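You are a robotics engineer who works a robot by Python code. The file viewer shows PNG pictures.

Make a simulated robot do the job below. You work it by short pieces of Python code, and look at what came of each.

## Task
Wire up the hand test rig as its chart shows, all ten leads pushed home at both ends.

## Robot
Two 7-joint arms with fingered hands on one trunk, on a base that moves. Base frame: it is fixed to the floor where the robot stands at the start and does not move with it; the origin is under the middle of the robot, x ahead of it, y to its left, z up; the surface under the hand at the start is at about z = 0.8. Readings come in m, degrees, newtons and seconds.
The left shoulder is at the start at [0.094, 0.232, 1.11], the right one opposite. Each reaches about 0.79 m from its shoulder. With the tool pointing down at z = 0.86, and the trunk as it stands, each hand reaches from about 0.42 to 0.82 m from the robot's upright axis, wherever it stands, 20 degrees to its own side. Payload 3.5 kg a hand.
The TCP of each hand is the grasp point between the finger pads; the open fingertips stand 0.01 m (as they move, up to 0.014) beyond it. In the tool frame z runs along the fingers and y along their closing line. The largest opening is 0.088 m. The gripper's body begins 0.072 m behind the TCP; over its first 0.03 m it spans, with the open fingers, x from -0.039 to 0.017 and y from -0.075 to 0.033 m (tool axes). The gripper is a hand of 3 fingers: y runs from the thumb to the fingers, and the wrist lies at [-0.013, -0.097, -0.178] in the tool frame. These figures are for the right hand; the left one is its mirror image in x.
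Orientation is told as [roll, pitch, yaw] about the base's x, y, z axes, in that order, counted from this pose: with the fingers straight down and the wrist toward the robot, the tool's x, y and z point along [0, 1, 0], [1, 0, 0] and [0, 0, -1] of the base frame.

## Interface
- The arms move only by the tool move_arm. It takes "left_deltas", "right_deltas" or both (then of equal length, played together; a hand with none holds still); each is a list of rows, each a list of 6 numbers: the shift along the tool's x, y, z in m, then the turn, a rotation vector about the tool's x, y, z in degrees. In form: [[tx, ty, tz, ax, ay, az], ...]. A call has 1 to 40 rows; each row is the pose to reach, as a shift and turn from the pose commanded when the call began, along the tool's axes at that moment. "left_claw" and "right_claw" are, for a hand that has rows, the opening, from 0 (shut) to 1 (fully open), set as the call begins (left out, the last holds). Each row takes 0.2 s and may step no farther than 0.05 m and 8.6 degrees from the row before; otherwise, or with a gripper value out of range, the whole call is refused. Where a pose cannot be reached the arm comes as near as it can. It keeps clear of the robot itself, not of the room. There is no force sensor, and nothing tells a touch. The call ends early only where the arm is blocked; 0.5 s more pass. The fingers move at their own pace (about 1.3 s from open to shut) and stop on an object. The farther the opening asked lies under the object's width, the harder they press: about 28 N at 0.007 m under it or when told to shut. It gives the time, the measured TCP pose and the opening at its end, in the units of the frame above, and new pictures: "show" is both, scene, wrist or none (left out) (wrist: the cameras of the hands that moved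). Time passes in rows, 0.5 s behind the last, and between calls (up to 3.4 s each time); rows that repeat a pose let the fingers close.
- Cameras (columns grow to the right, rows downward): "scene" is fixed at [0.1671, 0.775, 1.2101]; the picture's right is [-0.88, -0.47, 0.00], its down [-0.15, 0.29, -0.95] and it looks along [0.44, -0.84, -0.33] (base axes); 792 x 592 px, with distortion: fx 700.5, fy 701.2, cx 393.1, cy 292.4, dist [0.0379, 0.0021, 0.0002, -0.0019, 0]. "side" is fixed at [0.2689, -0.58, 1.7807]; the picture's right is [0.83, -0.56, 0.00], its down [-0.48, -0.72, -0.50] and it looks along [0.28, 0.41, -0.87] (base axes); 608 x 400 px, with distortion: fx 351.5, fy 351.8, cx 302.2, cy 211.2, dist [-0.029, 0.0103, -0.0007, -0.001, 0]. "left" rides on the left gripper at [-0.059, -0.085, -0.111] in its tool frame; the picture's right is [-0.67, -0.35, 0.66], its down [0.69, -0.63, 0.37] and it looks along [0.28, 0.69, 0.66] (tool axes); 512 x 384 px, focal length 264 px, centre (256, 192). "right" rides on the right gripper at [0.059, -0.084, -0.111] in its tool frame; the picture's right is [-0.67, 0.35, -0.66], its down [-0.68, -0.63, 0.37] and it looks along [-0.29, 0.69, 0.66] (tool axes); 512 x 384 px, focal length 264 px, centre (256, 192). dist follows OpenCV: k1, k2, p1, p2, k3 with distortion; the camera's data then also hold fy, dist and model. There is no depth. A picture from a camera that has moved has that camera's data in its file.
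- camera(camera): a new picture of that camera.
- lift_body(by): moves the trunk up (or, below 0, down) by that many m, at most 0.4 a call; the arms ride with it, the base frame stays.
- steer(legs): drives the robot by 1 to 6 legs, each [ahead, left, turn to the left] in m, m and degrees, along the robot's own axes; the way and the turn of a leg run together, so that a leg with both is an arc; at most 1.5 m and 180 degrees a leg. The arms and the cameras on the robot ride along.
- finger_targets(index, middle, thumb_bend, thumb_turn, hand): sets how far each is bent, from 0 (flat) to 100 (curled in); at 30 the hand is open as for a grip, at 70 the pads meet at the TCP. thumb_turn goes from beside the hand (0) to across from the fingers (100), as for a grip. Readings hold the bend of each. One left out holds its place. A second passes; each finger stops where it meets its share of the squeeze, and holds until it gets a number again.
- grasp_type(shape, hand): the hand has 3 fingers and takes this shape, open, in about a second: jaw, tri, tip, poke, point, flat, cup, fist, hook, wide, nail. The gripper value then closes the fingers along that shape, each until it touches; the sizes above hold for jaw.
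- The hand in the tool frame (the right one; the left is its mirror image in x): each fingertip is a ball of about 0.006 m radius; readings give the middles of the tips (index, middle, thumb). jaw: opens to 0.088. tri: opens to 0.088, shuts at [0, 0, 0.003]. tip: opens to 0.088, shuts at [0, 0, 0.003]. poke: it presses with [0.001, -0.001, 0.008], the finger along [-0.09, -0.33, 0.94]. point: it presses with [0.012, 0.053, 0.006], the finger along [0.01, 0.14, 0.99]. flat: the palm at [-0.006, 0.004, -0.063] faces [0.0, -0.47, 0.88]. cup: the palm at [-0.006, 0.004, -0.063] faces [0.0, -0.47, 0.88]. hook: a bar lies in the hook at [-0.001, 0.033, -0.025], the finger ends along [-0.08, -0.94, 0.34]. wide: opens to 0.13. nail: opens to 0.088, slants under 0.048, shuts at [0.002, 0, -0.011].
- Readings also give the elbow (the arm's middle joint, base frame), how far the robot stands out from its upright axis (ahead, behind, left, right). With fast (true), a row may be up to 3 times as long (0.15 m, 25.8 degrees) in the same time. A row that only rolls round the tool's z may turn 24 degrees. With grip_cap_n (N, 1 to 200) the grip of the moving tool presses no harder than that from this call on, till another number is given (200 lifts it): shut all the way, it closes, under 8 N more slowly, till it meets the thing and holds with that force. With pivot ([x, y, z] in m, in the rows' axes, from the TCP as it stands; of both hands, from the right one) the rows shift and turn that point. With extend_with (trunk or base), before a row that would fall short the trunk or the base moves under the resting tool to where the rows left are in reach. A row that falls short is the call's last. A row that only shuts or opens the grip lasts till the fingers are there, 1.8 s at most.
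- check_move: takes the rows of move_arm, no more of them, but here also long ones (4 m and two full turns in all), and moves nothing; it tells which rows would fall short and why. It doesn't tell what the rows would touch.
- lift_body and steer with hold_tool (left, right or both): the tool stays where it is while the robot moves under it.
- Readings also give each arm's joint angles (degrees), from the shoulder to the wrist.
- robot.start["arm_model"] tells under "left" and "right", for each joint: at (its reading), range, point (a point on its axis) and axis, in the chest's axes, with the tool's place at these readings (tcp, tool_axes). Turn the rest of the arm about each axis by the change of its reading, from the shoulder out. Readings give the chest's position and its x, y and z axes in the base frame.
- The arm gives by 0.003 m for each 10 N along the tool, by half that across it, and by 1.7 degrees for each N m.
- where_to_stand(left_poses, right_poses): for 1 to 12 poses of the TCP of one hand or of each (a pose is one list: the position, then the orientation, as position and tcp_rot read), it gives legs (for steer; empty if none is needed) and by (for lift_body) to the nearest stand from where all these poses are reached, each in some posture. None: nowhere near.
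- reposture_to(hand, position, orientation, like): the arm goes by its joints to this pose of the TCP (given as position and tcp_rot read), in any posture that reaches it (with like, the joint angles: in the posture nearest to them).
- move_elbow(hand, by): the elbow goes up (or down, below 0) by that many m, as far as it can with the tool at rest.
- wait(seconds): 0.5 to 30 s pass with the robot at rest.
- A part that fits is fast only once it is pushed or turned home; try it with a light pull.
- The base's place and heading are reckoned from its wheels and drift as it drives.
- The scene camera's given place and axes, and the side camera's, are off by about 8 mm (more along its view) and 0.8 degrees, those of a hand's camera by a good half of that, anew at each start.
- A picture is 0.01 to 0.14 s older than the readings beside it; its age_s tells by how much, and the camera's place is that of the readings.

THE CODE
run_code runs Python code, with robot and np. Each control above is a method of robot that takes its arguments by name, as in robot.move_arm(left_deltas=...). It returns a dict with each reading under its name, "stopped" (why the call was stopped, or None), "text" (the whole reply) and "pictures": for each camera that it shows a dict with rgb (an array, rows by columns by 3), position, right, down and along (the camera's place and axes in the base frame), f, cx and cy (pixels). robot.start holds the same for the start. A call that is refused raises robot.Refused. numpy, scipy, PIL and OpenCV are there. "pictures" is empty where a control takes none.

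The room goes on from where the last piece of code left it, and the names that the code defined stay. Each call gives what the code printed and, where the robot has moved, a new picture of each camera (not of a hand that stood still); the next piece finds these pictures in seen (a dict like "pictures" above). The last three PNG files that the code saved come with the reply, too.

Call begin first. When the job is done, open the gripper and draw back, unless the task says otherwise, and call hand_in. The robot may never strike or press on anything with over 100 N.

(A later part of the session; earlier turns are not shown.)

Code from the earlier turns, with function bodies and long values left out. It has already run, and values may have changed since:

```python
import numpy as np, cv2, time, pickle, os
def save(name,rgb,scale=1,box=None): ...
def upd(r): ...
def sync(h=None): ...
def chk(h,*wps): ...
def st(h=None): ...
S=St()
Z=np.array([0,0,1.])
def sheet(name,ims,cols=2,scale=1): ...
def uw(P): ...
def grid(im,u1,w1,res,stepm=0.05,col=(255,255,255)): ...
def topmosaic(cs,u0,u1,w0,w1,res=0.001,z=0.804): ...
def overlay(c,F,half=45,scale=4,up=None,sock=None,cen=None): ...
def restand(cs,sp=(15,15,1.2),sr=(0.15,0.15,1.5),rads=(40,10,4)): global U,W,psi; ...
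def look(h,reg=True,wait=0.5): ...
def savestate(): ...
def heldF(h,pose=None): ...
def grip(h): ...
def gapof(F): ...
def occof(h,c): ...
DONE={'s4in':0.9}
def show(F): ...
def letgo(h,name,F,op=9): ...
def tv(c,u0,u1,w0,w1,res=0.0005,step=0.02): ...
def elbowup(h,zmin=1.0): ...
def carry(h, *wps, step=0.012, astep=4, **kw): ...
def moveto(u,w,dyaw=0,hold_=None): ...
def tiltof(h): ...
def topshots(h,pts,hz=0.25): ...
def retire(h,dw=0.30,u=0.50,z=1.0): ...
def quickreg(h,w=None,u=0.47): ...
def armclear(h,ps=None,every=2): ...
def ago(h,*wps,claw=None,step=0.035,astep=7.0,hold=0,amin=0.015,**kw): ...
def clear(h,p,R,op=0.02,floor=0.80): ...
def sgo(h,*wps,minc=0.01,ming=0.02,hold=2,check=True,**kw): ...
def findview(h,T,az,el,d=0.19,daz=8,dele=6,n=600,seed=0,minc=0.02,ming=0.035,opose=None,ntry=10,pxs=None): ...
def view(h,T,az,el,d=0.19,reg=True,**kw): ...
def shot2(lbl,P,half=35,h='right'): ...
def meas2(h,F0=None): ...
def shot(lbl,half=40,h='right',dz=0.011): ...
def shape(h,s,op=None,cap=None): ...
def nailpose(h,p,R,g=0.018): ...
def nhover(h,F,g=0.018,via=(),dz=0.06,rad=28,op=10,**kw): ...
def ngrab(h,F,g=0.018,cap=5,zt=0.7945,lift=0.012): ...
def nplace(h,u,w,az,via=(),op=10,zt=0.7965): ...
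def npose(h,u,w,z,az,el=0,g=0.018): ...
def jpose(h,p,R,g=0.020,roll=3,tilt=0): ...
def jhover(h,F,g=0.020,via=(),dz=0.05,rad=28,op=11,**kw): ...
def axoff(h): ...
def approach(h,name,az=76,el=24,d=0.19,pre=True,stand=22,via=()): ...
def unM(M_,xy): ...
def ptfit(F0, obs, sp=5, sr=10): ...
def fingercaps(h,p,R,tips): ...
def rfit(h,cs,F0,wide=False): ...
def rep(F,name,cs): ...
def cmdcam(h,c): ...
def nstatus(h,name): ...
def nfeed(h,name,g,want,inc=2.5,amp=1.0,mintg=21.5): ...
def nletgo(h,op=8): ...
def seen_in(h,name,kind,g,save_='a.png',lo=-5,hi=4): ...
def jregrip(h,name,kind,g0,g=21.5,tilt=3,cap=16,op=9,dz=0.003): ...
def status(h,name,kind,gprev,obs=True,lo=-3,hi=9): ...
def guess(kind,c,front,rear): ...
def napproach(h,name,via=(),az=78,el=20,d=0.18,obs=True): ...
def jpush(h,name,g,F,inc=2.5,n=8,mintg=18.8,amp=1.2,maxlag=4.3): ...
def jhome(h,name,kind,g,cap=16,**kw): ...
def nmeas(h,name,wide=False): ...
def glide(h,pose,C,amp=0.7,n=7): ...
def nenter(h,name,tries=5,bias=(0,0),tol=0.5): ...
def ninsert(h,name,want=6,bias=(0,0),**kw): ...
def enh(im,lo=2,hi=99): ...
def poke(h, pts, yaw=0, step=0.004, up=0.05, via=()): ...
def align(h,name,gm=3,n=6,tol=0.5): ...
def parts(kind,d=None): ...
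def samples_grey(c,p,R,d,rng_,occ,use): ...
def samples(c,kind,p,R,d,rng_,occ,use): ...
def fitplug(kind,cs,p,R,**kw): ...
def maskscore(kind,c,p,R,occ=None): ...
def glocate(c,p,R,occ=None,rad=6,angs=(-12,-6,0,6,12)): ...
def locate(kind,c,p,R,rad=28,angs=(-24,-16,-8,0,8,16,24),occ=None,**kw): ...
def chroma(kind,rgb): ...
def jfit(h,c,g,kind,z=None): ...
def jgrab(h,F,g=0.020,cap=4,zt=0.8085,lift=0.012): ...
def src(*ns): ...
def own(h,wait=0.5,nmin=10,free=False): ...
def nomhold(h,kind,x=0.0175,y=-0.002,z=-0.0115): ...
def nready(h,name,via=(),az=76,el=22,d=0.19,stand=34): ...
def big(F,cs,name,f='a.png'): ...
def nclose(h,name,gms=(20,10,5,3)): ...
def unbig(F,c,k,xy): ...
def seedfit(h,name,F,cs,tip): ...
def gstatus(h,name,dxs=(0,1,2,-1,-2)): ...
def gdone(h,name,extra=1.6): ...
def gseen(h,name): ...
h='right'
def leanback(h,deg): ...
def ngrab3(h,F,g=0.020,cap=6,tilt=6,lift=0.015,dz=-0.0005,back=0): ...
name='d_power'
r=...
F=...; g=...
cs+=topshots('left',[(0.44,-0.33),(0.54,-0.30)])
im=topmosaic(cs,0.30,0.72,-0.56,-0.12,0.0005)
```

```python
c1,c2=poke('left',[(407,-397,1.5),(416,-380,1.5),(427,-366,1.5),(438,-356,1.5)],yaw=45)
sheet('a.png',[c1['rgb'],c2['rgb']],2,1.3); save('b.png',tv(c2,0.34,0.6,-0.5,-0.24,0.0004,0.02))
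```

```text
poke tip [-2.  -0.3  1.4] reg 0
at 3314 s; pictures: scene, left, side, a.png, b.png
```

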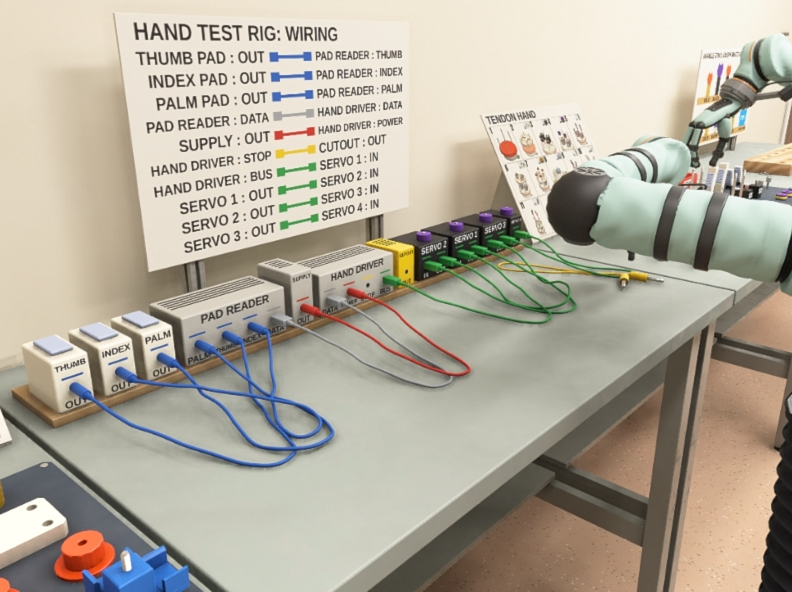

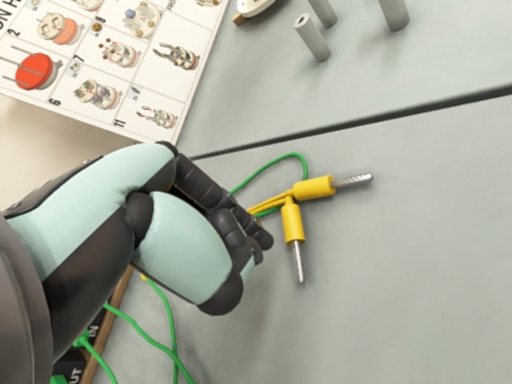

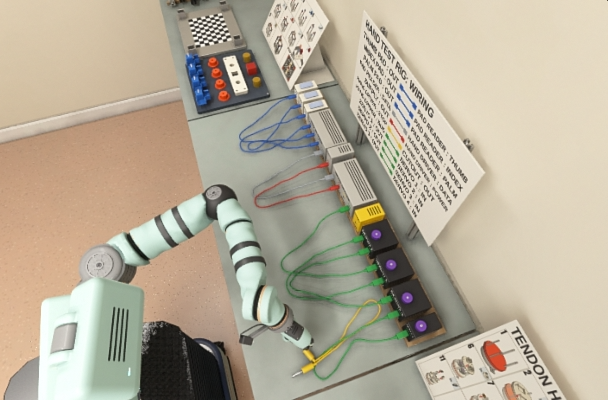

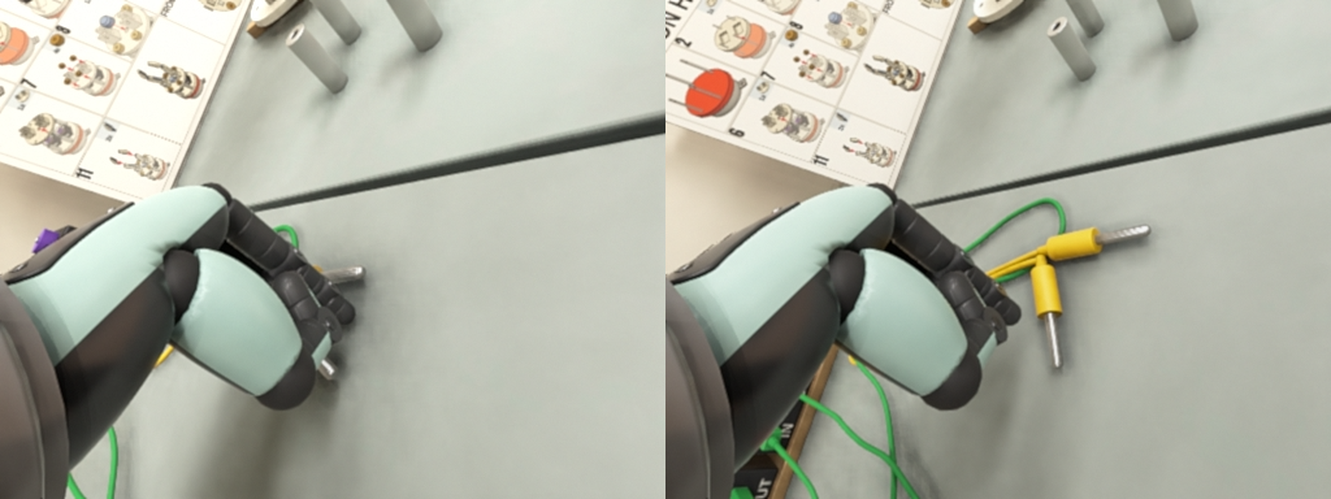

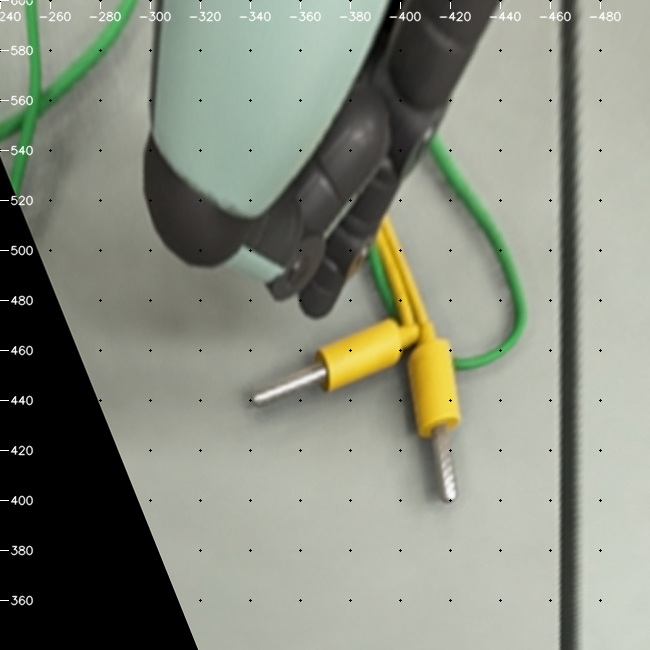

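```python
h='left'
Y1=guess('yellow',c2,(295,240),(291,206)); print(show(dict(Y1,n=0,med=0)))
sgo(h,(S.cmd[h][0]+Z*0.03,None)); shape(h,'jaw',26)
c,Y1=jhover(h,Y1,g=0.015,rad=10)
F=fitplug('yellow',[c,c2],Y1['p'],Y1['R'],sp=(2,2,1.5),sr=(4,5,5),rngs=(4,3,2.5),occ=occof(h,c),sview=1.0); print(show(F))
sheet('a.png',[overlay(c,F,60,5),overlay(c2,F,60,5)],2); st(h)
```

```text
front [ 451.1 -370.1  807.3] ang [110.3  -0.    0. ] n 0 med 0.00 q 
jhover front [ 451.4 -367.5  807.2] ang [112.9  -0.    0. ] n 120 med 0.17 q 0.82 reg 80
front [ 451.7 -368.1  806.3] ang [113.4   0.6  -0. ] n 246 med 0.13 q 
left [0.3321, -0.4974, 0.8617] [0.2, -2.6, 3.9] w 0.0276 q [133.0, 22.6, -93.0, 91.0, 111.5, -109.0, 152.1] elb [0.2801, -0.2167, 1.1128]
at 3322 s; pictures: scene, left, side, a.png
```

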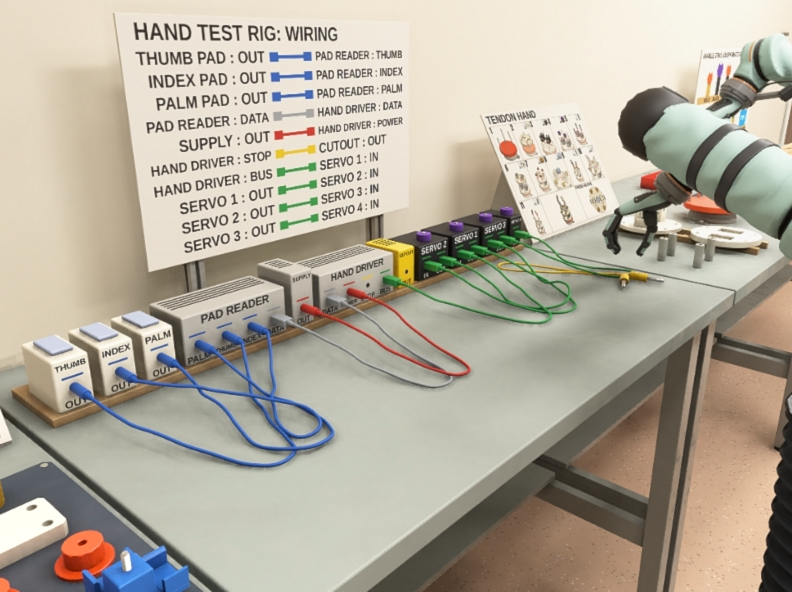

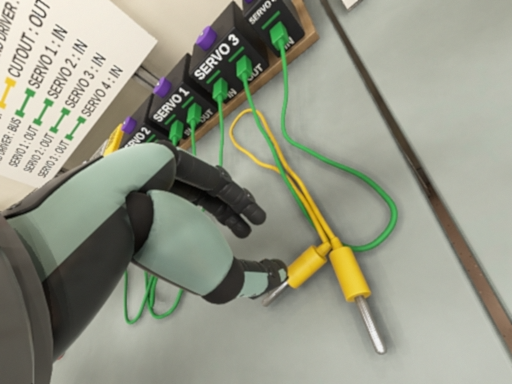

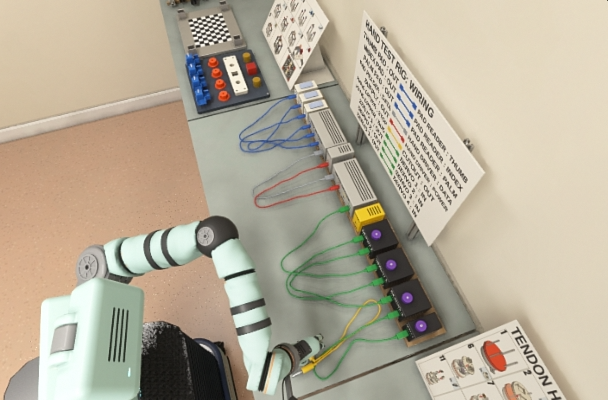

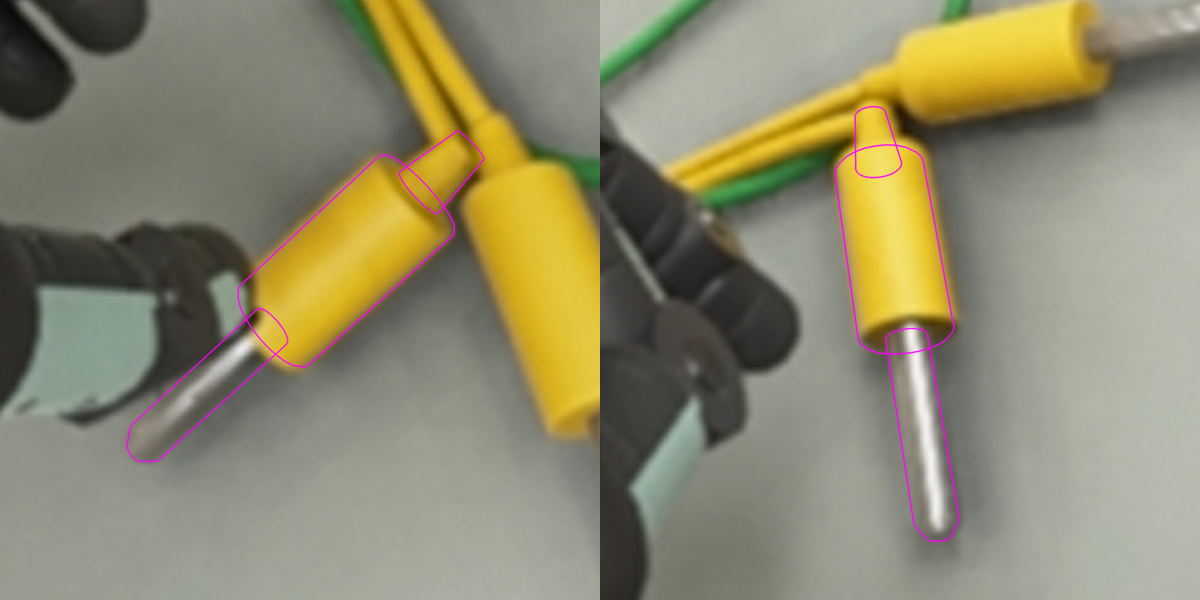

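```python
gp,gR=jpose(h,Y1['p'],Y1['R'],0.016); gp[2]=0.8085; t=chk(h,(gp,gR)); print(t[:200])
if 'every row' in t:
    c,Fb=jgrab(h,Y1,g=0.016,cap=6); upd(robot.wait(seconds=2)); print(grip(h))
    sheet('a.png',[overlay(c,Fb,60,4),cv2.resize(c['rgb'],(640,480))],2); st(h)
```

```text
every row is in reach
left fingertips at the last pose, as now bent (base frame): [[0.354, -0.495, 0.805], [0.353, -0.481, 0.805], [0.316, -0.495, 0.804]]
jheld front [ 448.5 -368.8  816. ] ang [116.3  -1.1  -3.1] n 90 med 0.10 q  [14.9 -3.3  3.3] (0.0099, [[-4.4, 9.7, 3.5], [8.6, 9.3, 2.8], [0.3, -13.7, 2.6]], [68.0, 68.0, 64.0, 100.0])
(0.0087, [[-4.4, 9.7, 3.5], [9.0, 8.5, 3.1], [0.3, -13.7, 2.6]], [68.0, 68.0, 67.0, 100.0])
left [0.335, -0.4926, 0.8194] [0.0, -3.1, 7.1] w 0.0087 q [130.2, 20.0, -96.9, 90.9, 108.5, -107.1, 157.4] elb [0.2847, -0.2239, 1.0906]
at 3331 s; pictures: scene, left, side, a.png
```

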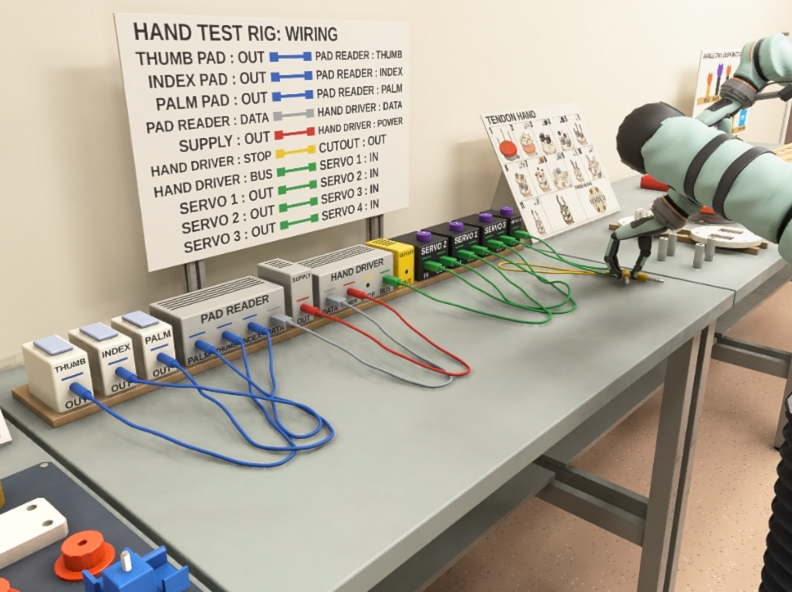

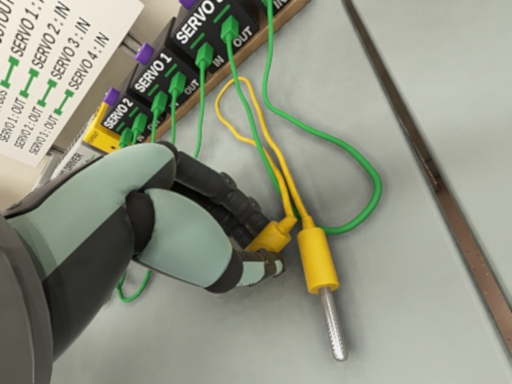

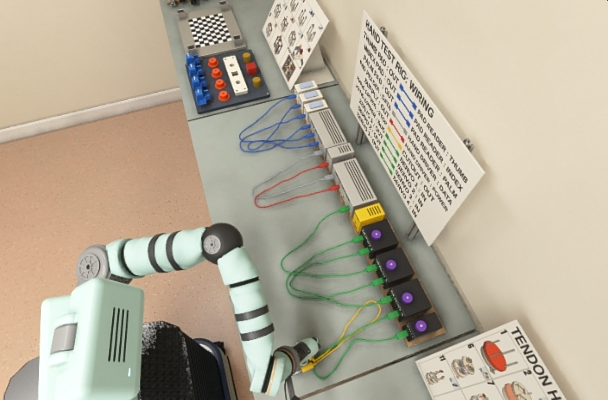

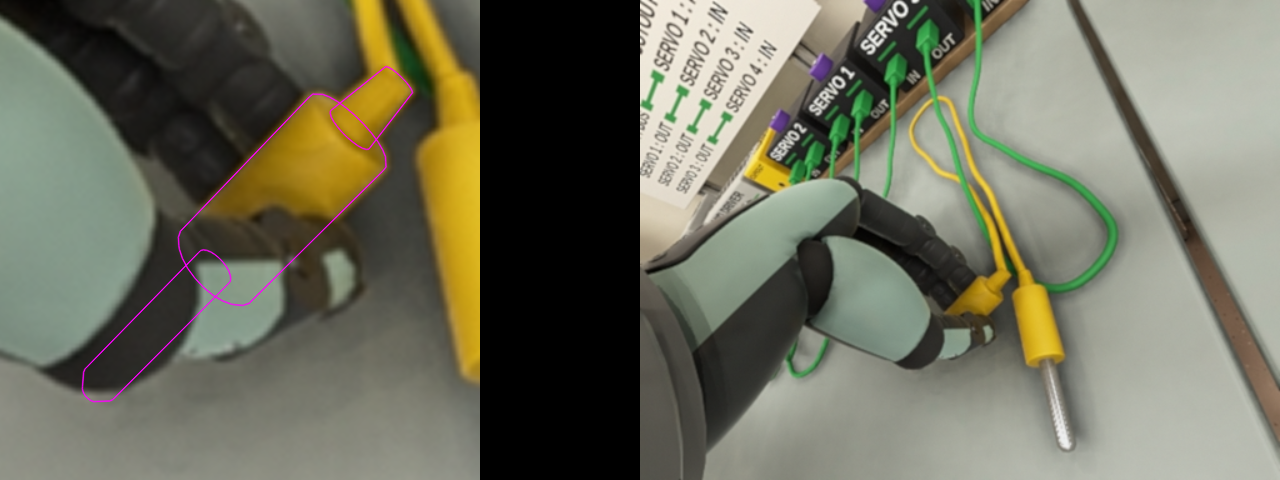

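```python
carry(h,(440,-362,826,118),(390,-345,828,120),(362,-300,830,105),step=0.008)
c=look(h); ims=[c['rgb']]; print(grip(h))
carry(h,(365,-230,835,75),step=0.008)
c=look(h); ims.append(c['rgb']); print(grip(h)); cr=look('right',False,wait=0); sheet('a.png',ims,2,1.3); save('b.png',cr['rgb'],4,(60,60,320,260)); st(h)
```

```text
(0.0087, [[-4.4, 9.7, 3.5], [9.0, 8.5, 3.1], [0.3, -13.7, 2.6]], [68.0, 68.0, 67.0, 100.0])
(0.0086, [[-4.5, 9.7, 3.3], [9.3, 8.8, 3.0], [0.0, -13.8, 2.9]], [66.0, 68.0, 66.0, 100.0])
left [0.283, -0.3351, 0.8388] [1.1, -0.2, -34.6] w 0.0086 q [117.0, 59.9, -84.2, 139.6, 87.8, -93.3, 121.7] elb [0.3185, -0.015, 1.08]
at 3338 s; pictures: scene, left, side, a.png, b.png
```

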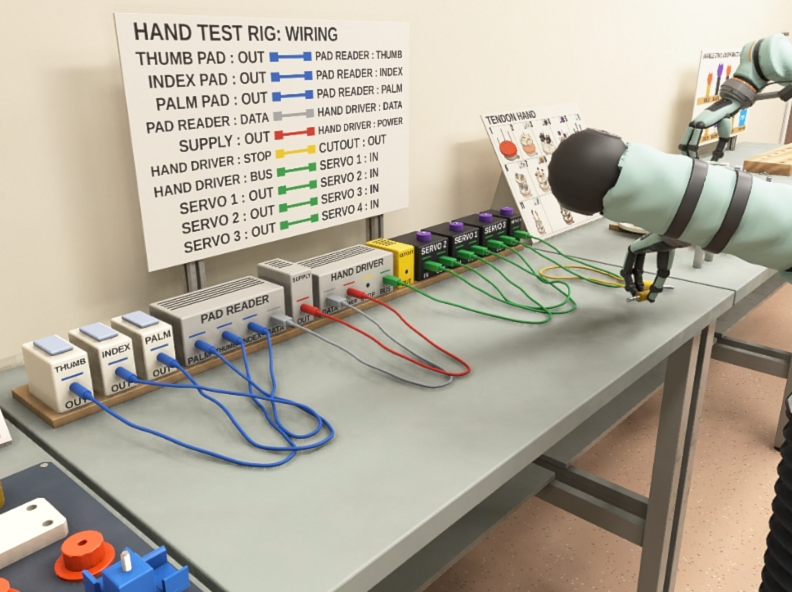

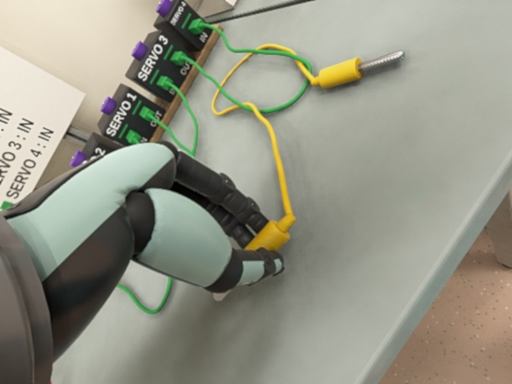

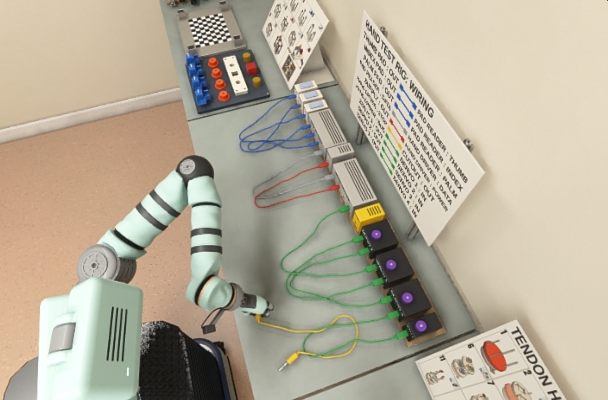

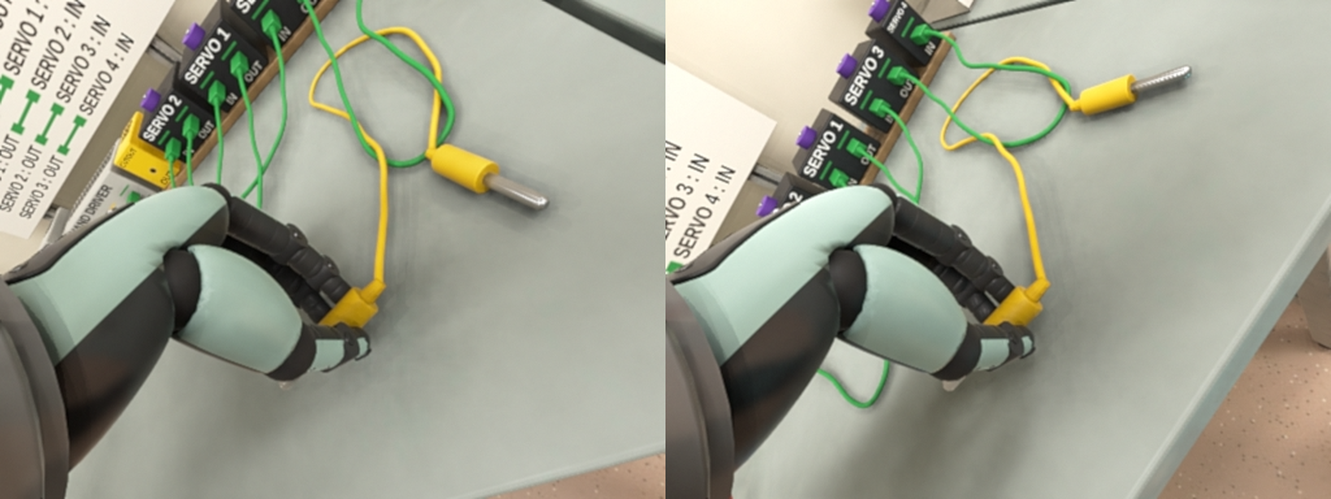

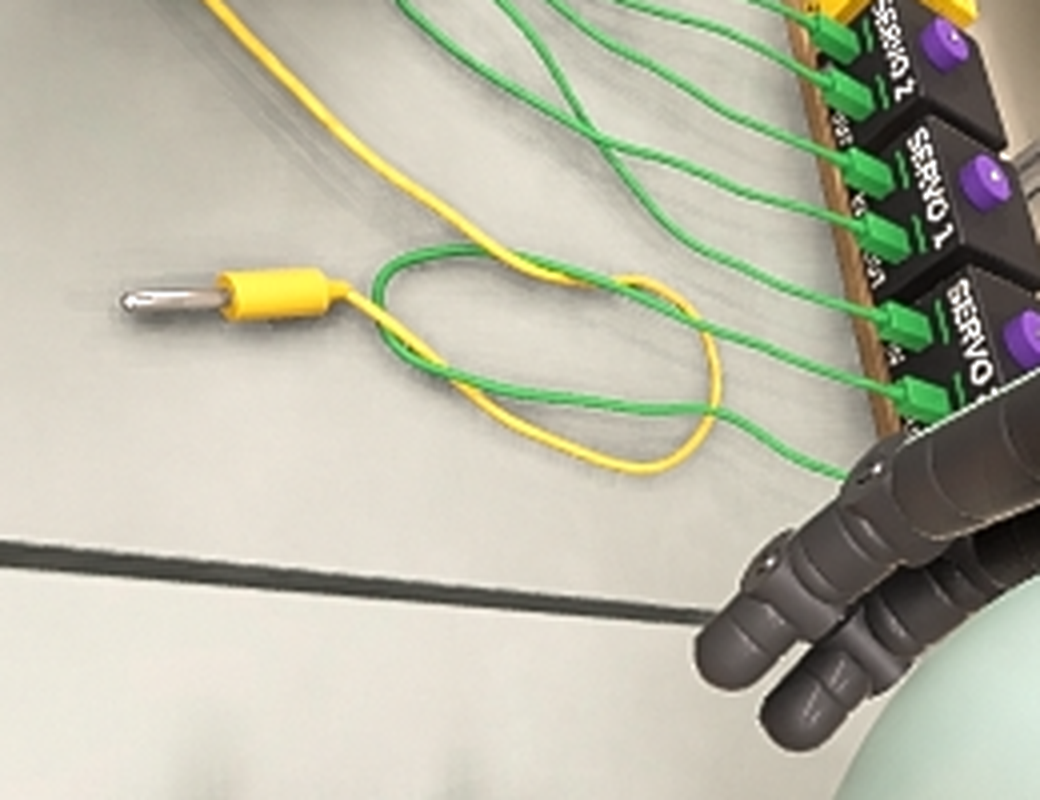

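```python
moveto(-0.086,-0.21); c=look(h,False); cr=look('right',False,wait=0); ims=[c['rgb'],cr['rgb']]
moveto(-0.086,-0.13); c=look(h,False); cr=look('right',False,wait=0); ims+=[c['rgb'],cr['rgb']]; sheet('a.png',ims,2,1.4); print(grip(h),uw(heldF(h)['p']))
```

```text
base [-0.084 -0.209 -0.56 ]
base [-0.086 -0.129 -0.46 ]
(0.0078, [[-4.5, 9.7, 3.3], [9.3, 8.8, 3.0], [0.2, -13.6, 2.5]], [67.0, 68.0, 67.0, 100.0]) [ 0.365 -0.063  0.834]
at 3344 s; pictures: scene, right, left, side, a.png
```

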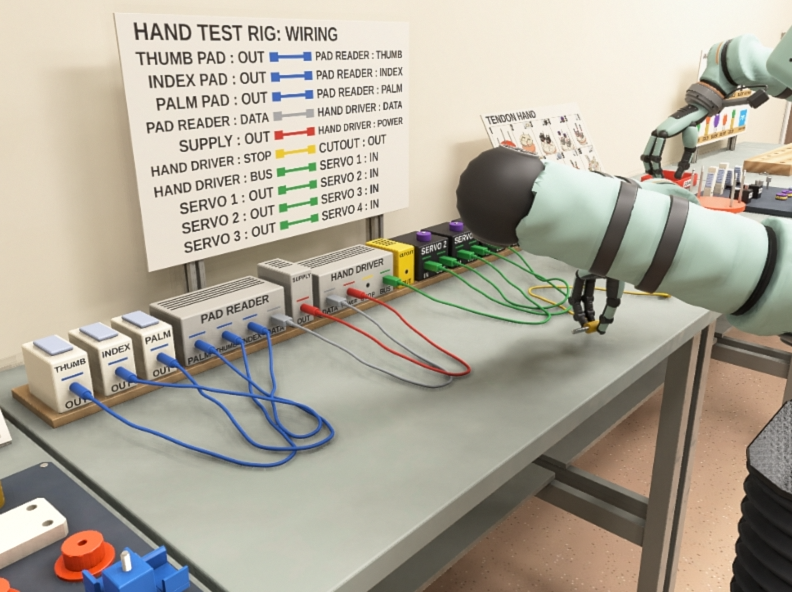

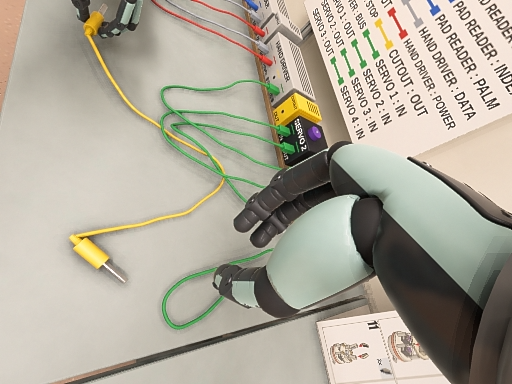

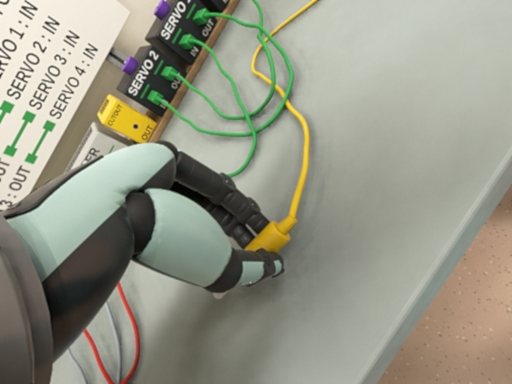

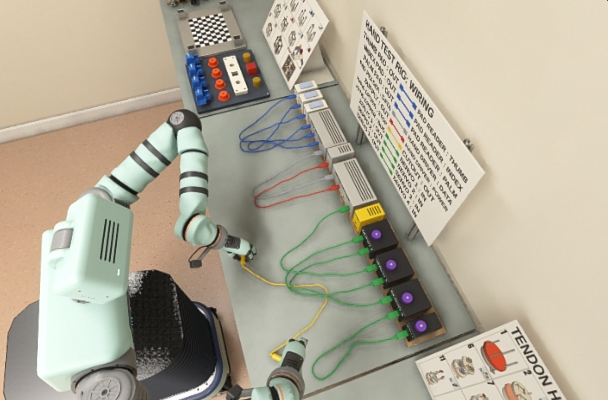

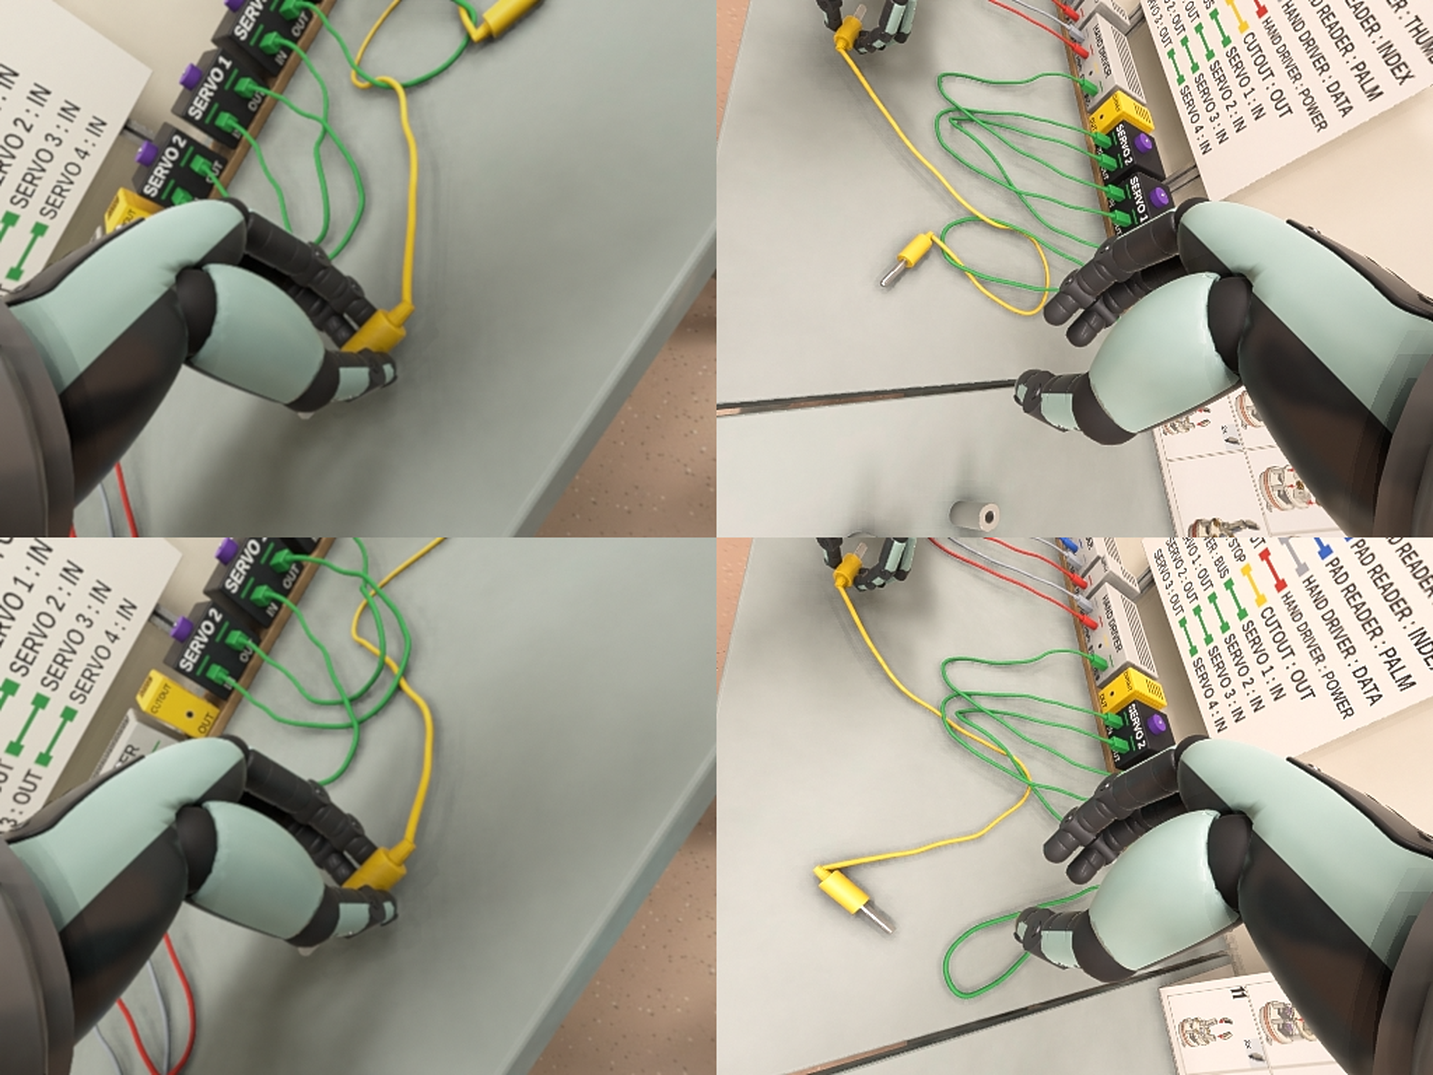

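```python
ims=[]
for w in (0.0,0.10,0.17):
    moveto(-0.086,w); cr=look('right',False,wait=0); ims.append(cr['rgb'])
c=look(h,False); ims.append(c['rgb']); sheet('a.png',ims,2,1.4); print(grip(h),uw(heldF(h)['p']))
```

```text
base [-0.086  0.004 -0.96 ]
base [-0.085  0.096  0.54 ]
base [-0.088  0.17   0.24 ]
(0.009, [[-4.5, 9.7, 3.3], [8.9, 9.4, 3.7], [0.9, -14.4, 3.0]], [67.0, 67.0, 65.0, 100.0]) [0.362 0.245 0.835]
at 3353 s; pictures: scene, right, left, side, a.png
```

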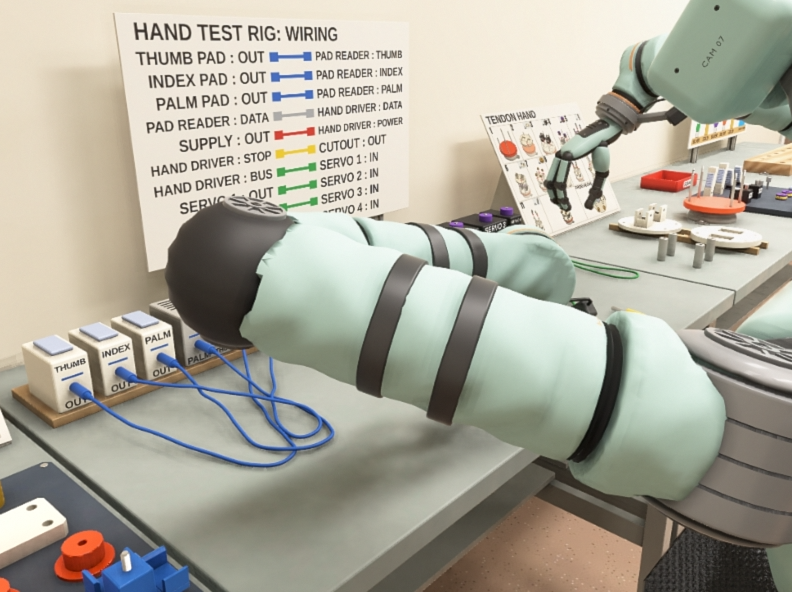

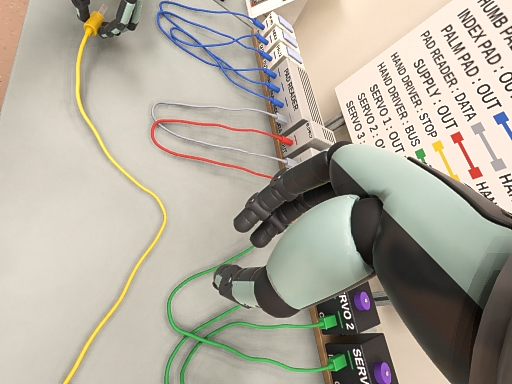

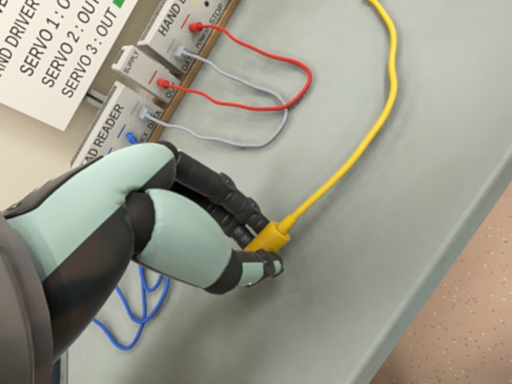

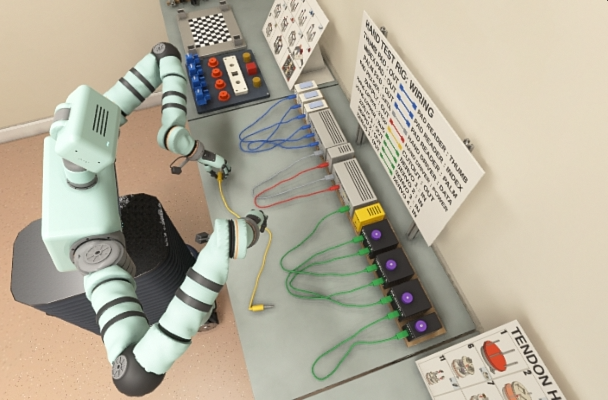

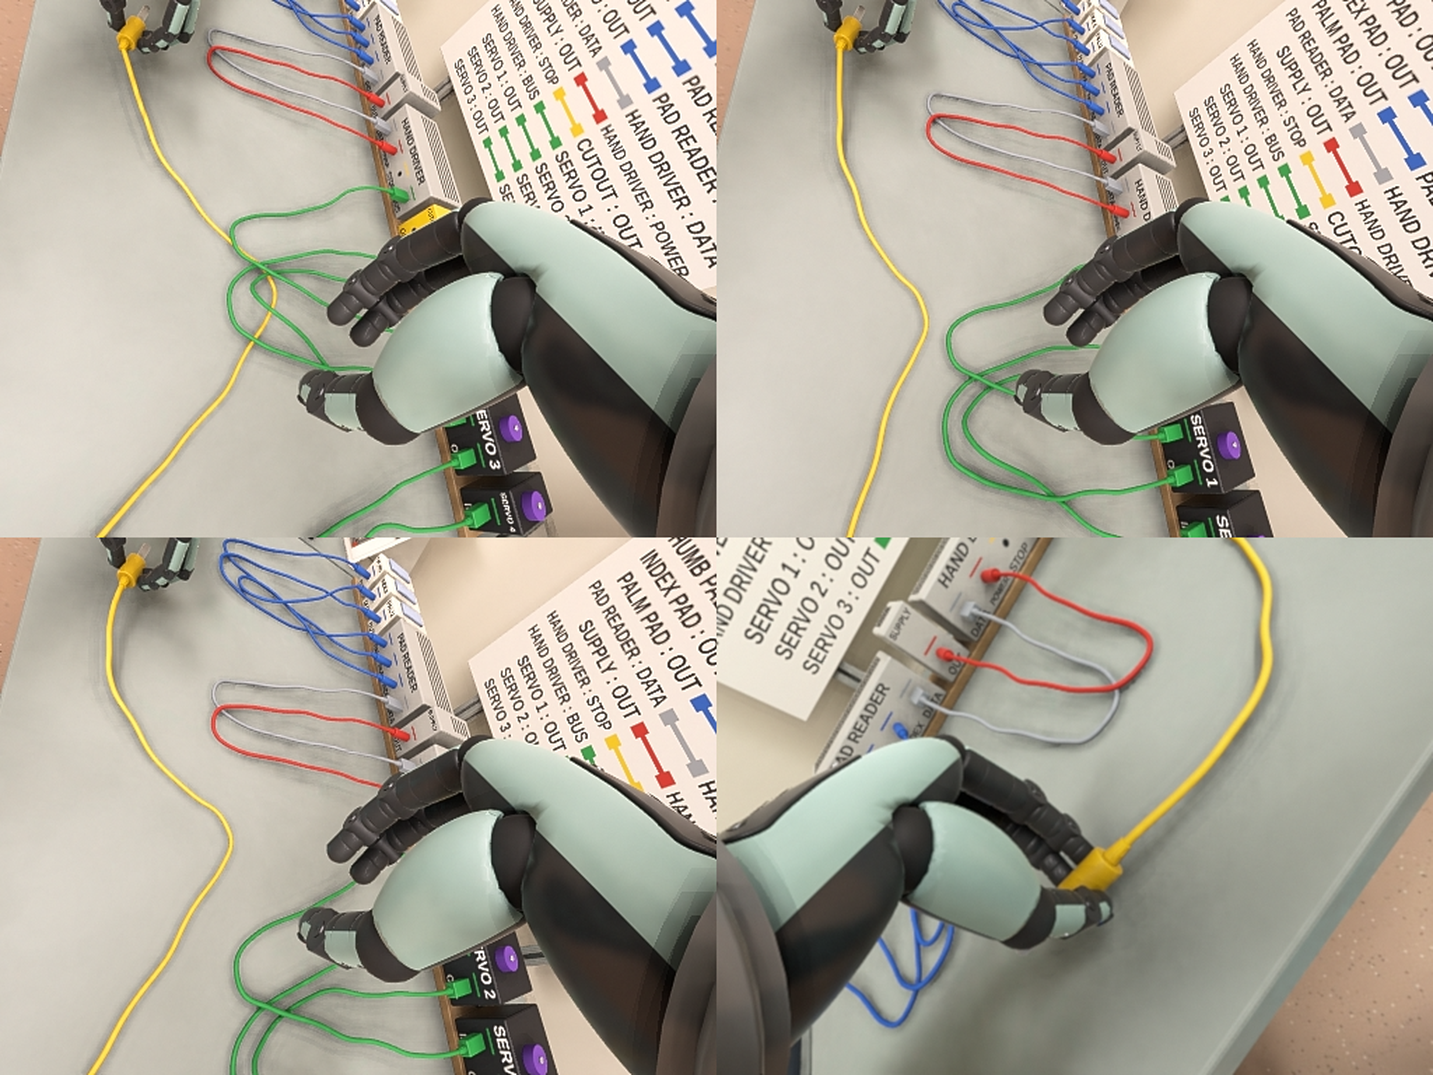

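```python
restand([look(h,False),look('right',False,wait=0)]); sync()
carry(h,(380,245,880,62),(470,250,940,45),(560,255,960,35),step=0.012)
cr=look('right',False); ims=[cr['rgb'],robot.camera(camera='side')['pictures']['side']['rgb']]
sheet('a.png',ims,2,1.3); print(grip(h))
```

```text
restand {'n': 0, 'med': 9.0, 'dx': array([0., 0., 0., 0., 0., 0.]), 'sd': array([9., 9., 9., 9., 9., 9.])}
restand {'n': 0, 'med': 9.0, 'dx': array([0., 0., 0., 0., 0., 0.]), 'sd': array([9., 9., 9., 9., 9., 9.])}
NO REGISTRATION
(0.0065, [[-5.2, 10.0, 4.4], [9.5, 9.7, 3.3], [0.9, -14.4, 3.0]], [66.0, 67.0, 67.0, 100.0])
at 3359 s; pictures: scene, left, side, a.png
```

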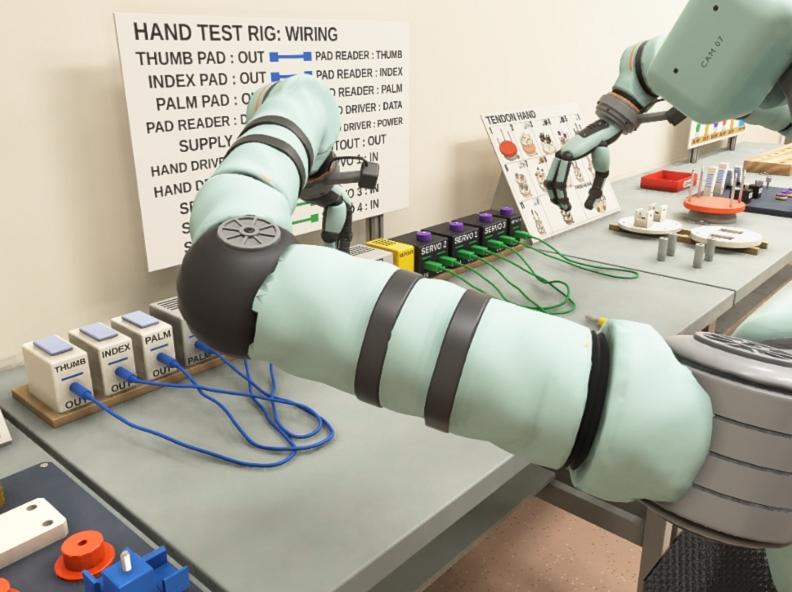

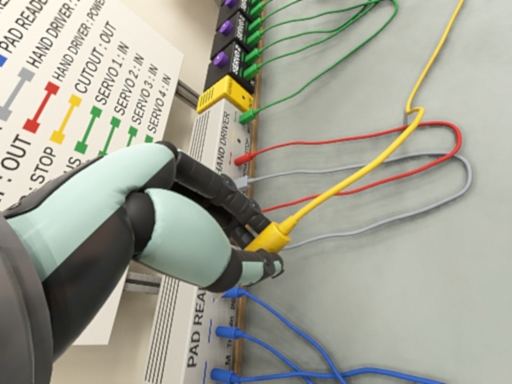

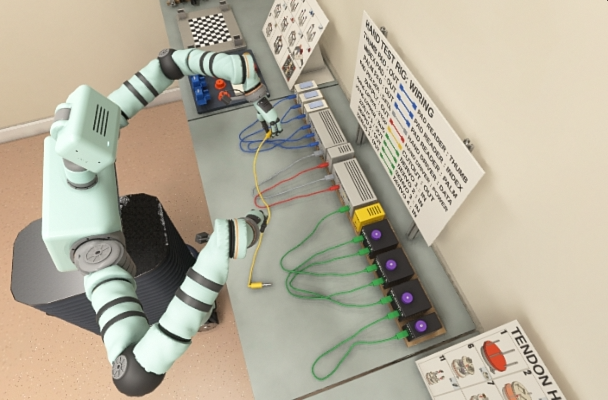

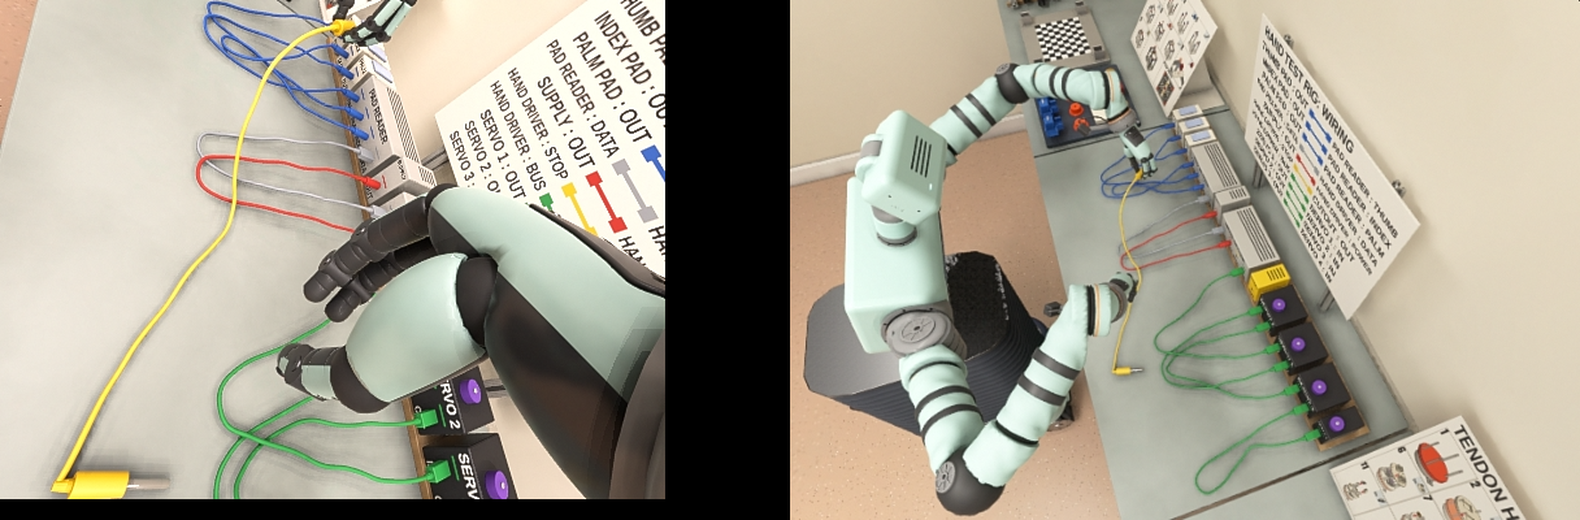

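```python
elbowup('left',1.08); elbowup('right',1.05)
moveto(0.0,0.02,hold_='left')
carry(h,(590,150,1020,20),(615,50,1010,8),step=0.014)
moveto(0.035,-0.03,hold_='left')
carry(h,(625,22,930,0),(628,19,880,0),step=0.012)
c=look(h,False); cr=look('right',False,wait=0); restand([c,cr]); sync(); sheet('a.png',[c['rgb'],cr['rgb']],2,1.3); print(grip(h)); st()
```

```text
elbow left 1.062 -> 1.0888 None
base [-0.001  0.021  0.04 ]
base [ 0.037 -0.034  0.14 ]
restand {'n': 41, 'med': 0.09, 'dx': array([-1.04, -0.87,  0.36, -0.03, -0.04,  0.  ]), 'sd': array([0.72, 0.75, 0.41, 0.1 , 0.12, 0.22])}
restand {'n': 36, 'med': 0.09, 'dx': array([-2.14, -0.89, -0.64, -0.07,  0.05,  0.14]), 'sd': array([0.69, 1.25, 0.63, 0.12, 0.13, 0.14])}
(0.0075, [[-5.0, 8.1, 2.8], [9.7, 8.2, 2.4], [0.1, -14.9, 2.8]], [68.0, 68.0, 66.0, 100.0])
left [0.5949, -0.1549, 0.8827] [0.9, -0.4, -109.4] w 0.0075 q [105.6, 55.1, -67.0, 88.1, 139.9, -78.7, -18.0] elb [0.5225, 0.2012, 1.0256]
right [0.4352, -0.4378, 0.9984] [-0.1, -0.1, 34.7] w 0.0236 q [107.5, 102.3, -59.7, 112.4, 144.7, -82.0, 13.2] elb [0.0994, -0.5901, 1.0895]
at 3375 s; pictures: scene, right, left, side, a.png
```

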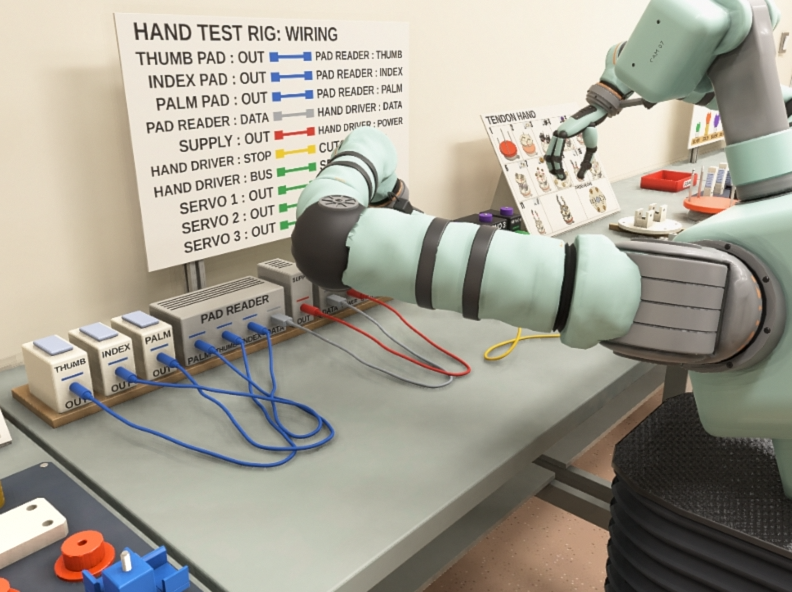

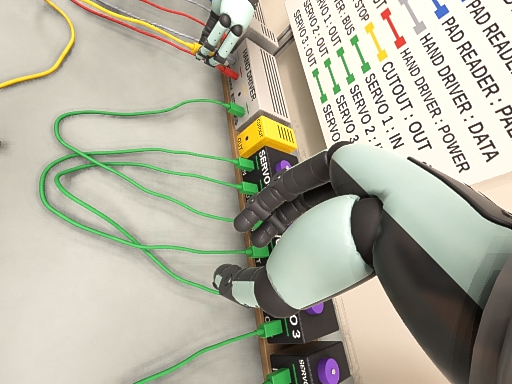

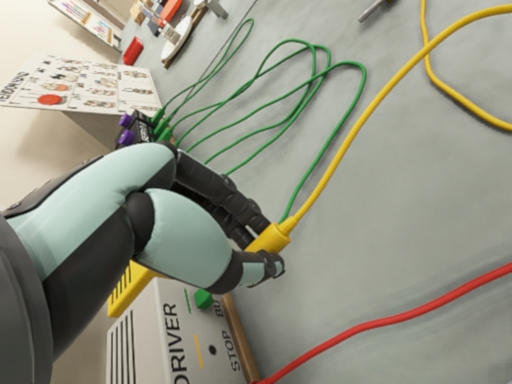

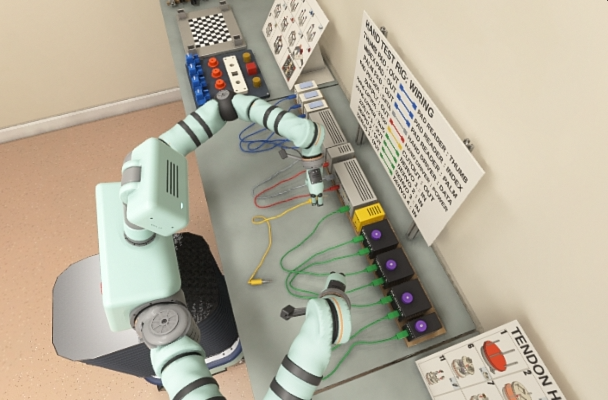

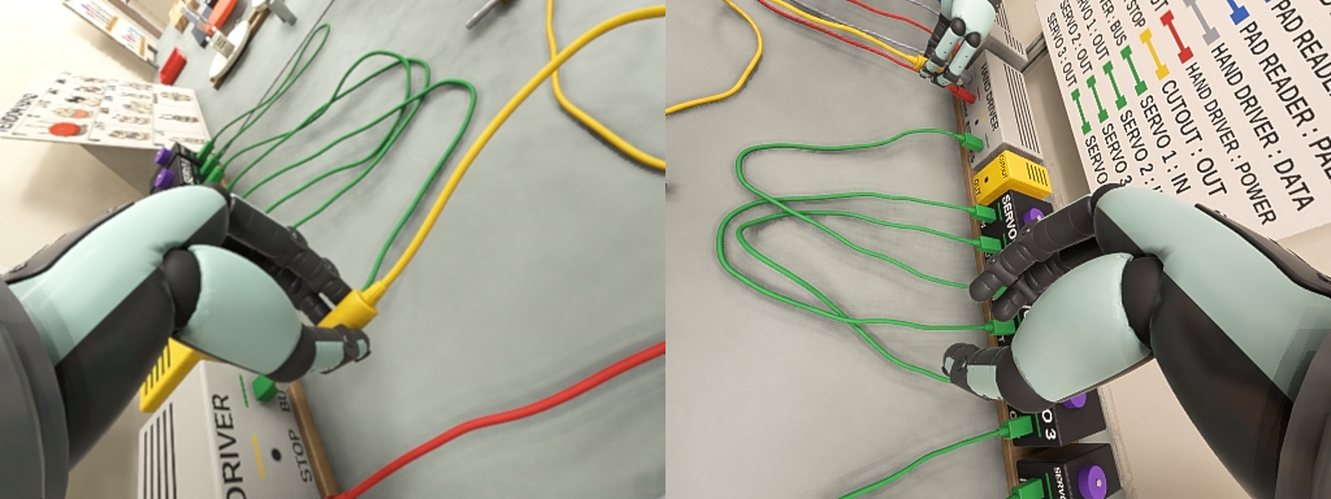

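```python
name='d_stop'; S.roll=0
F,cs=nready(h,name,az=76,el=22,stand=22)
```

```text
reg [34, 94] n 201 inl 148 tip [-20.42   0.85   3.42] ang [0.5 4.2 0.2] voff [0.2 0.2]
obs [ 632. -193.  940.] tilt -3.2 [15.5 -3.8  2.7] 0.0075
at 3383 s; pictures: scene, right, left, side, a.png
```

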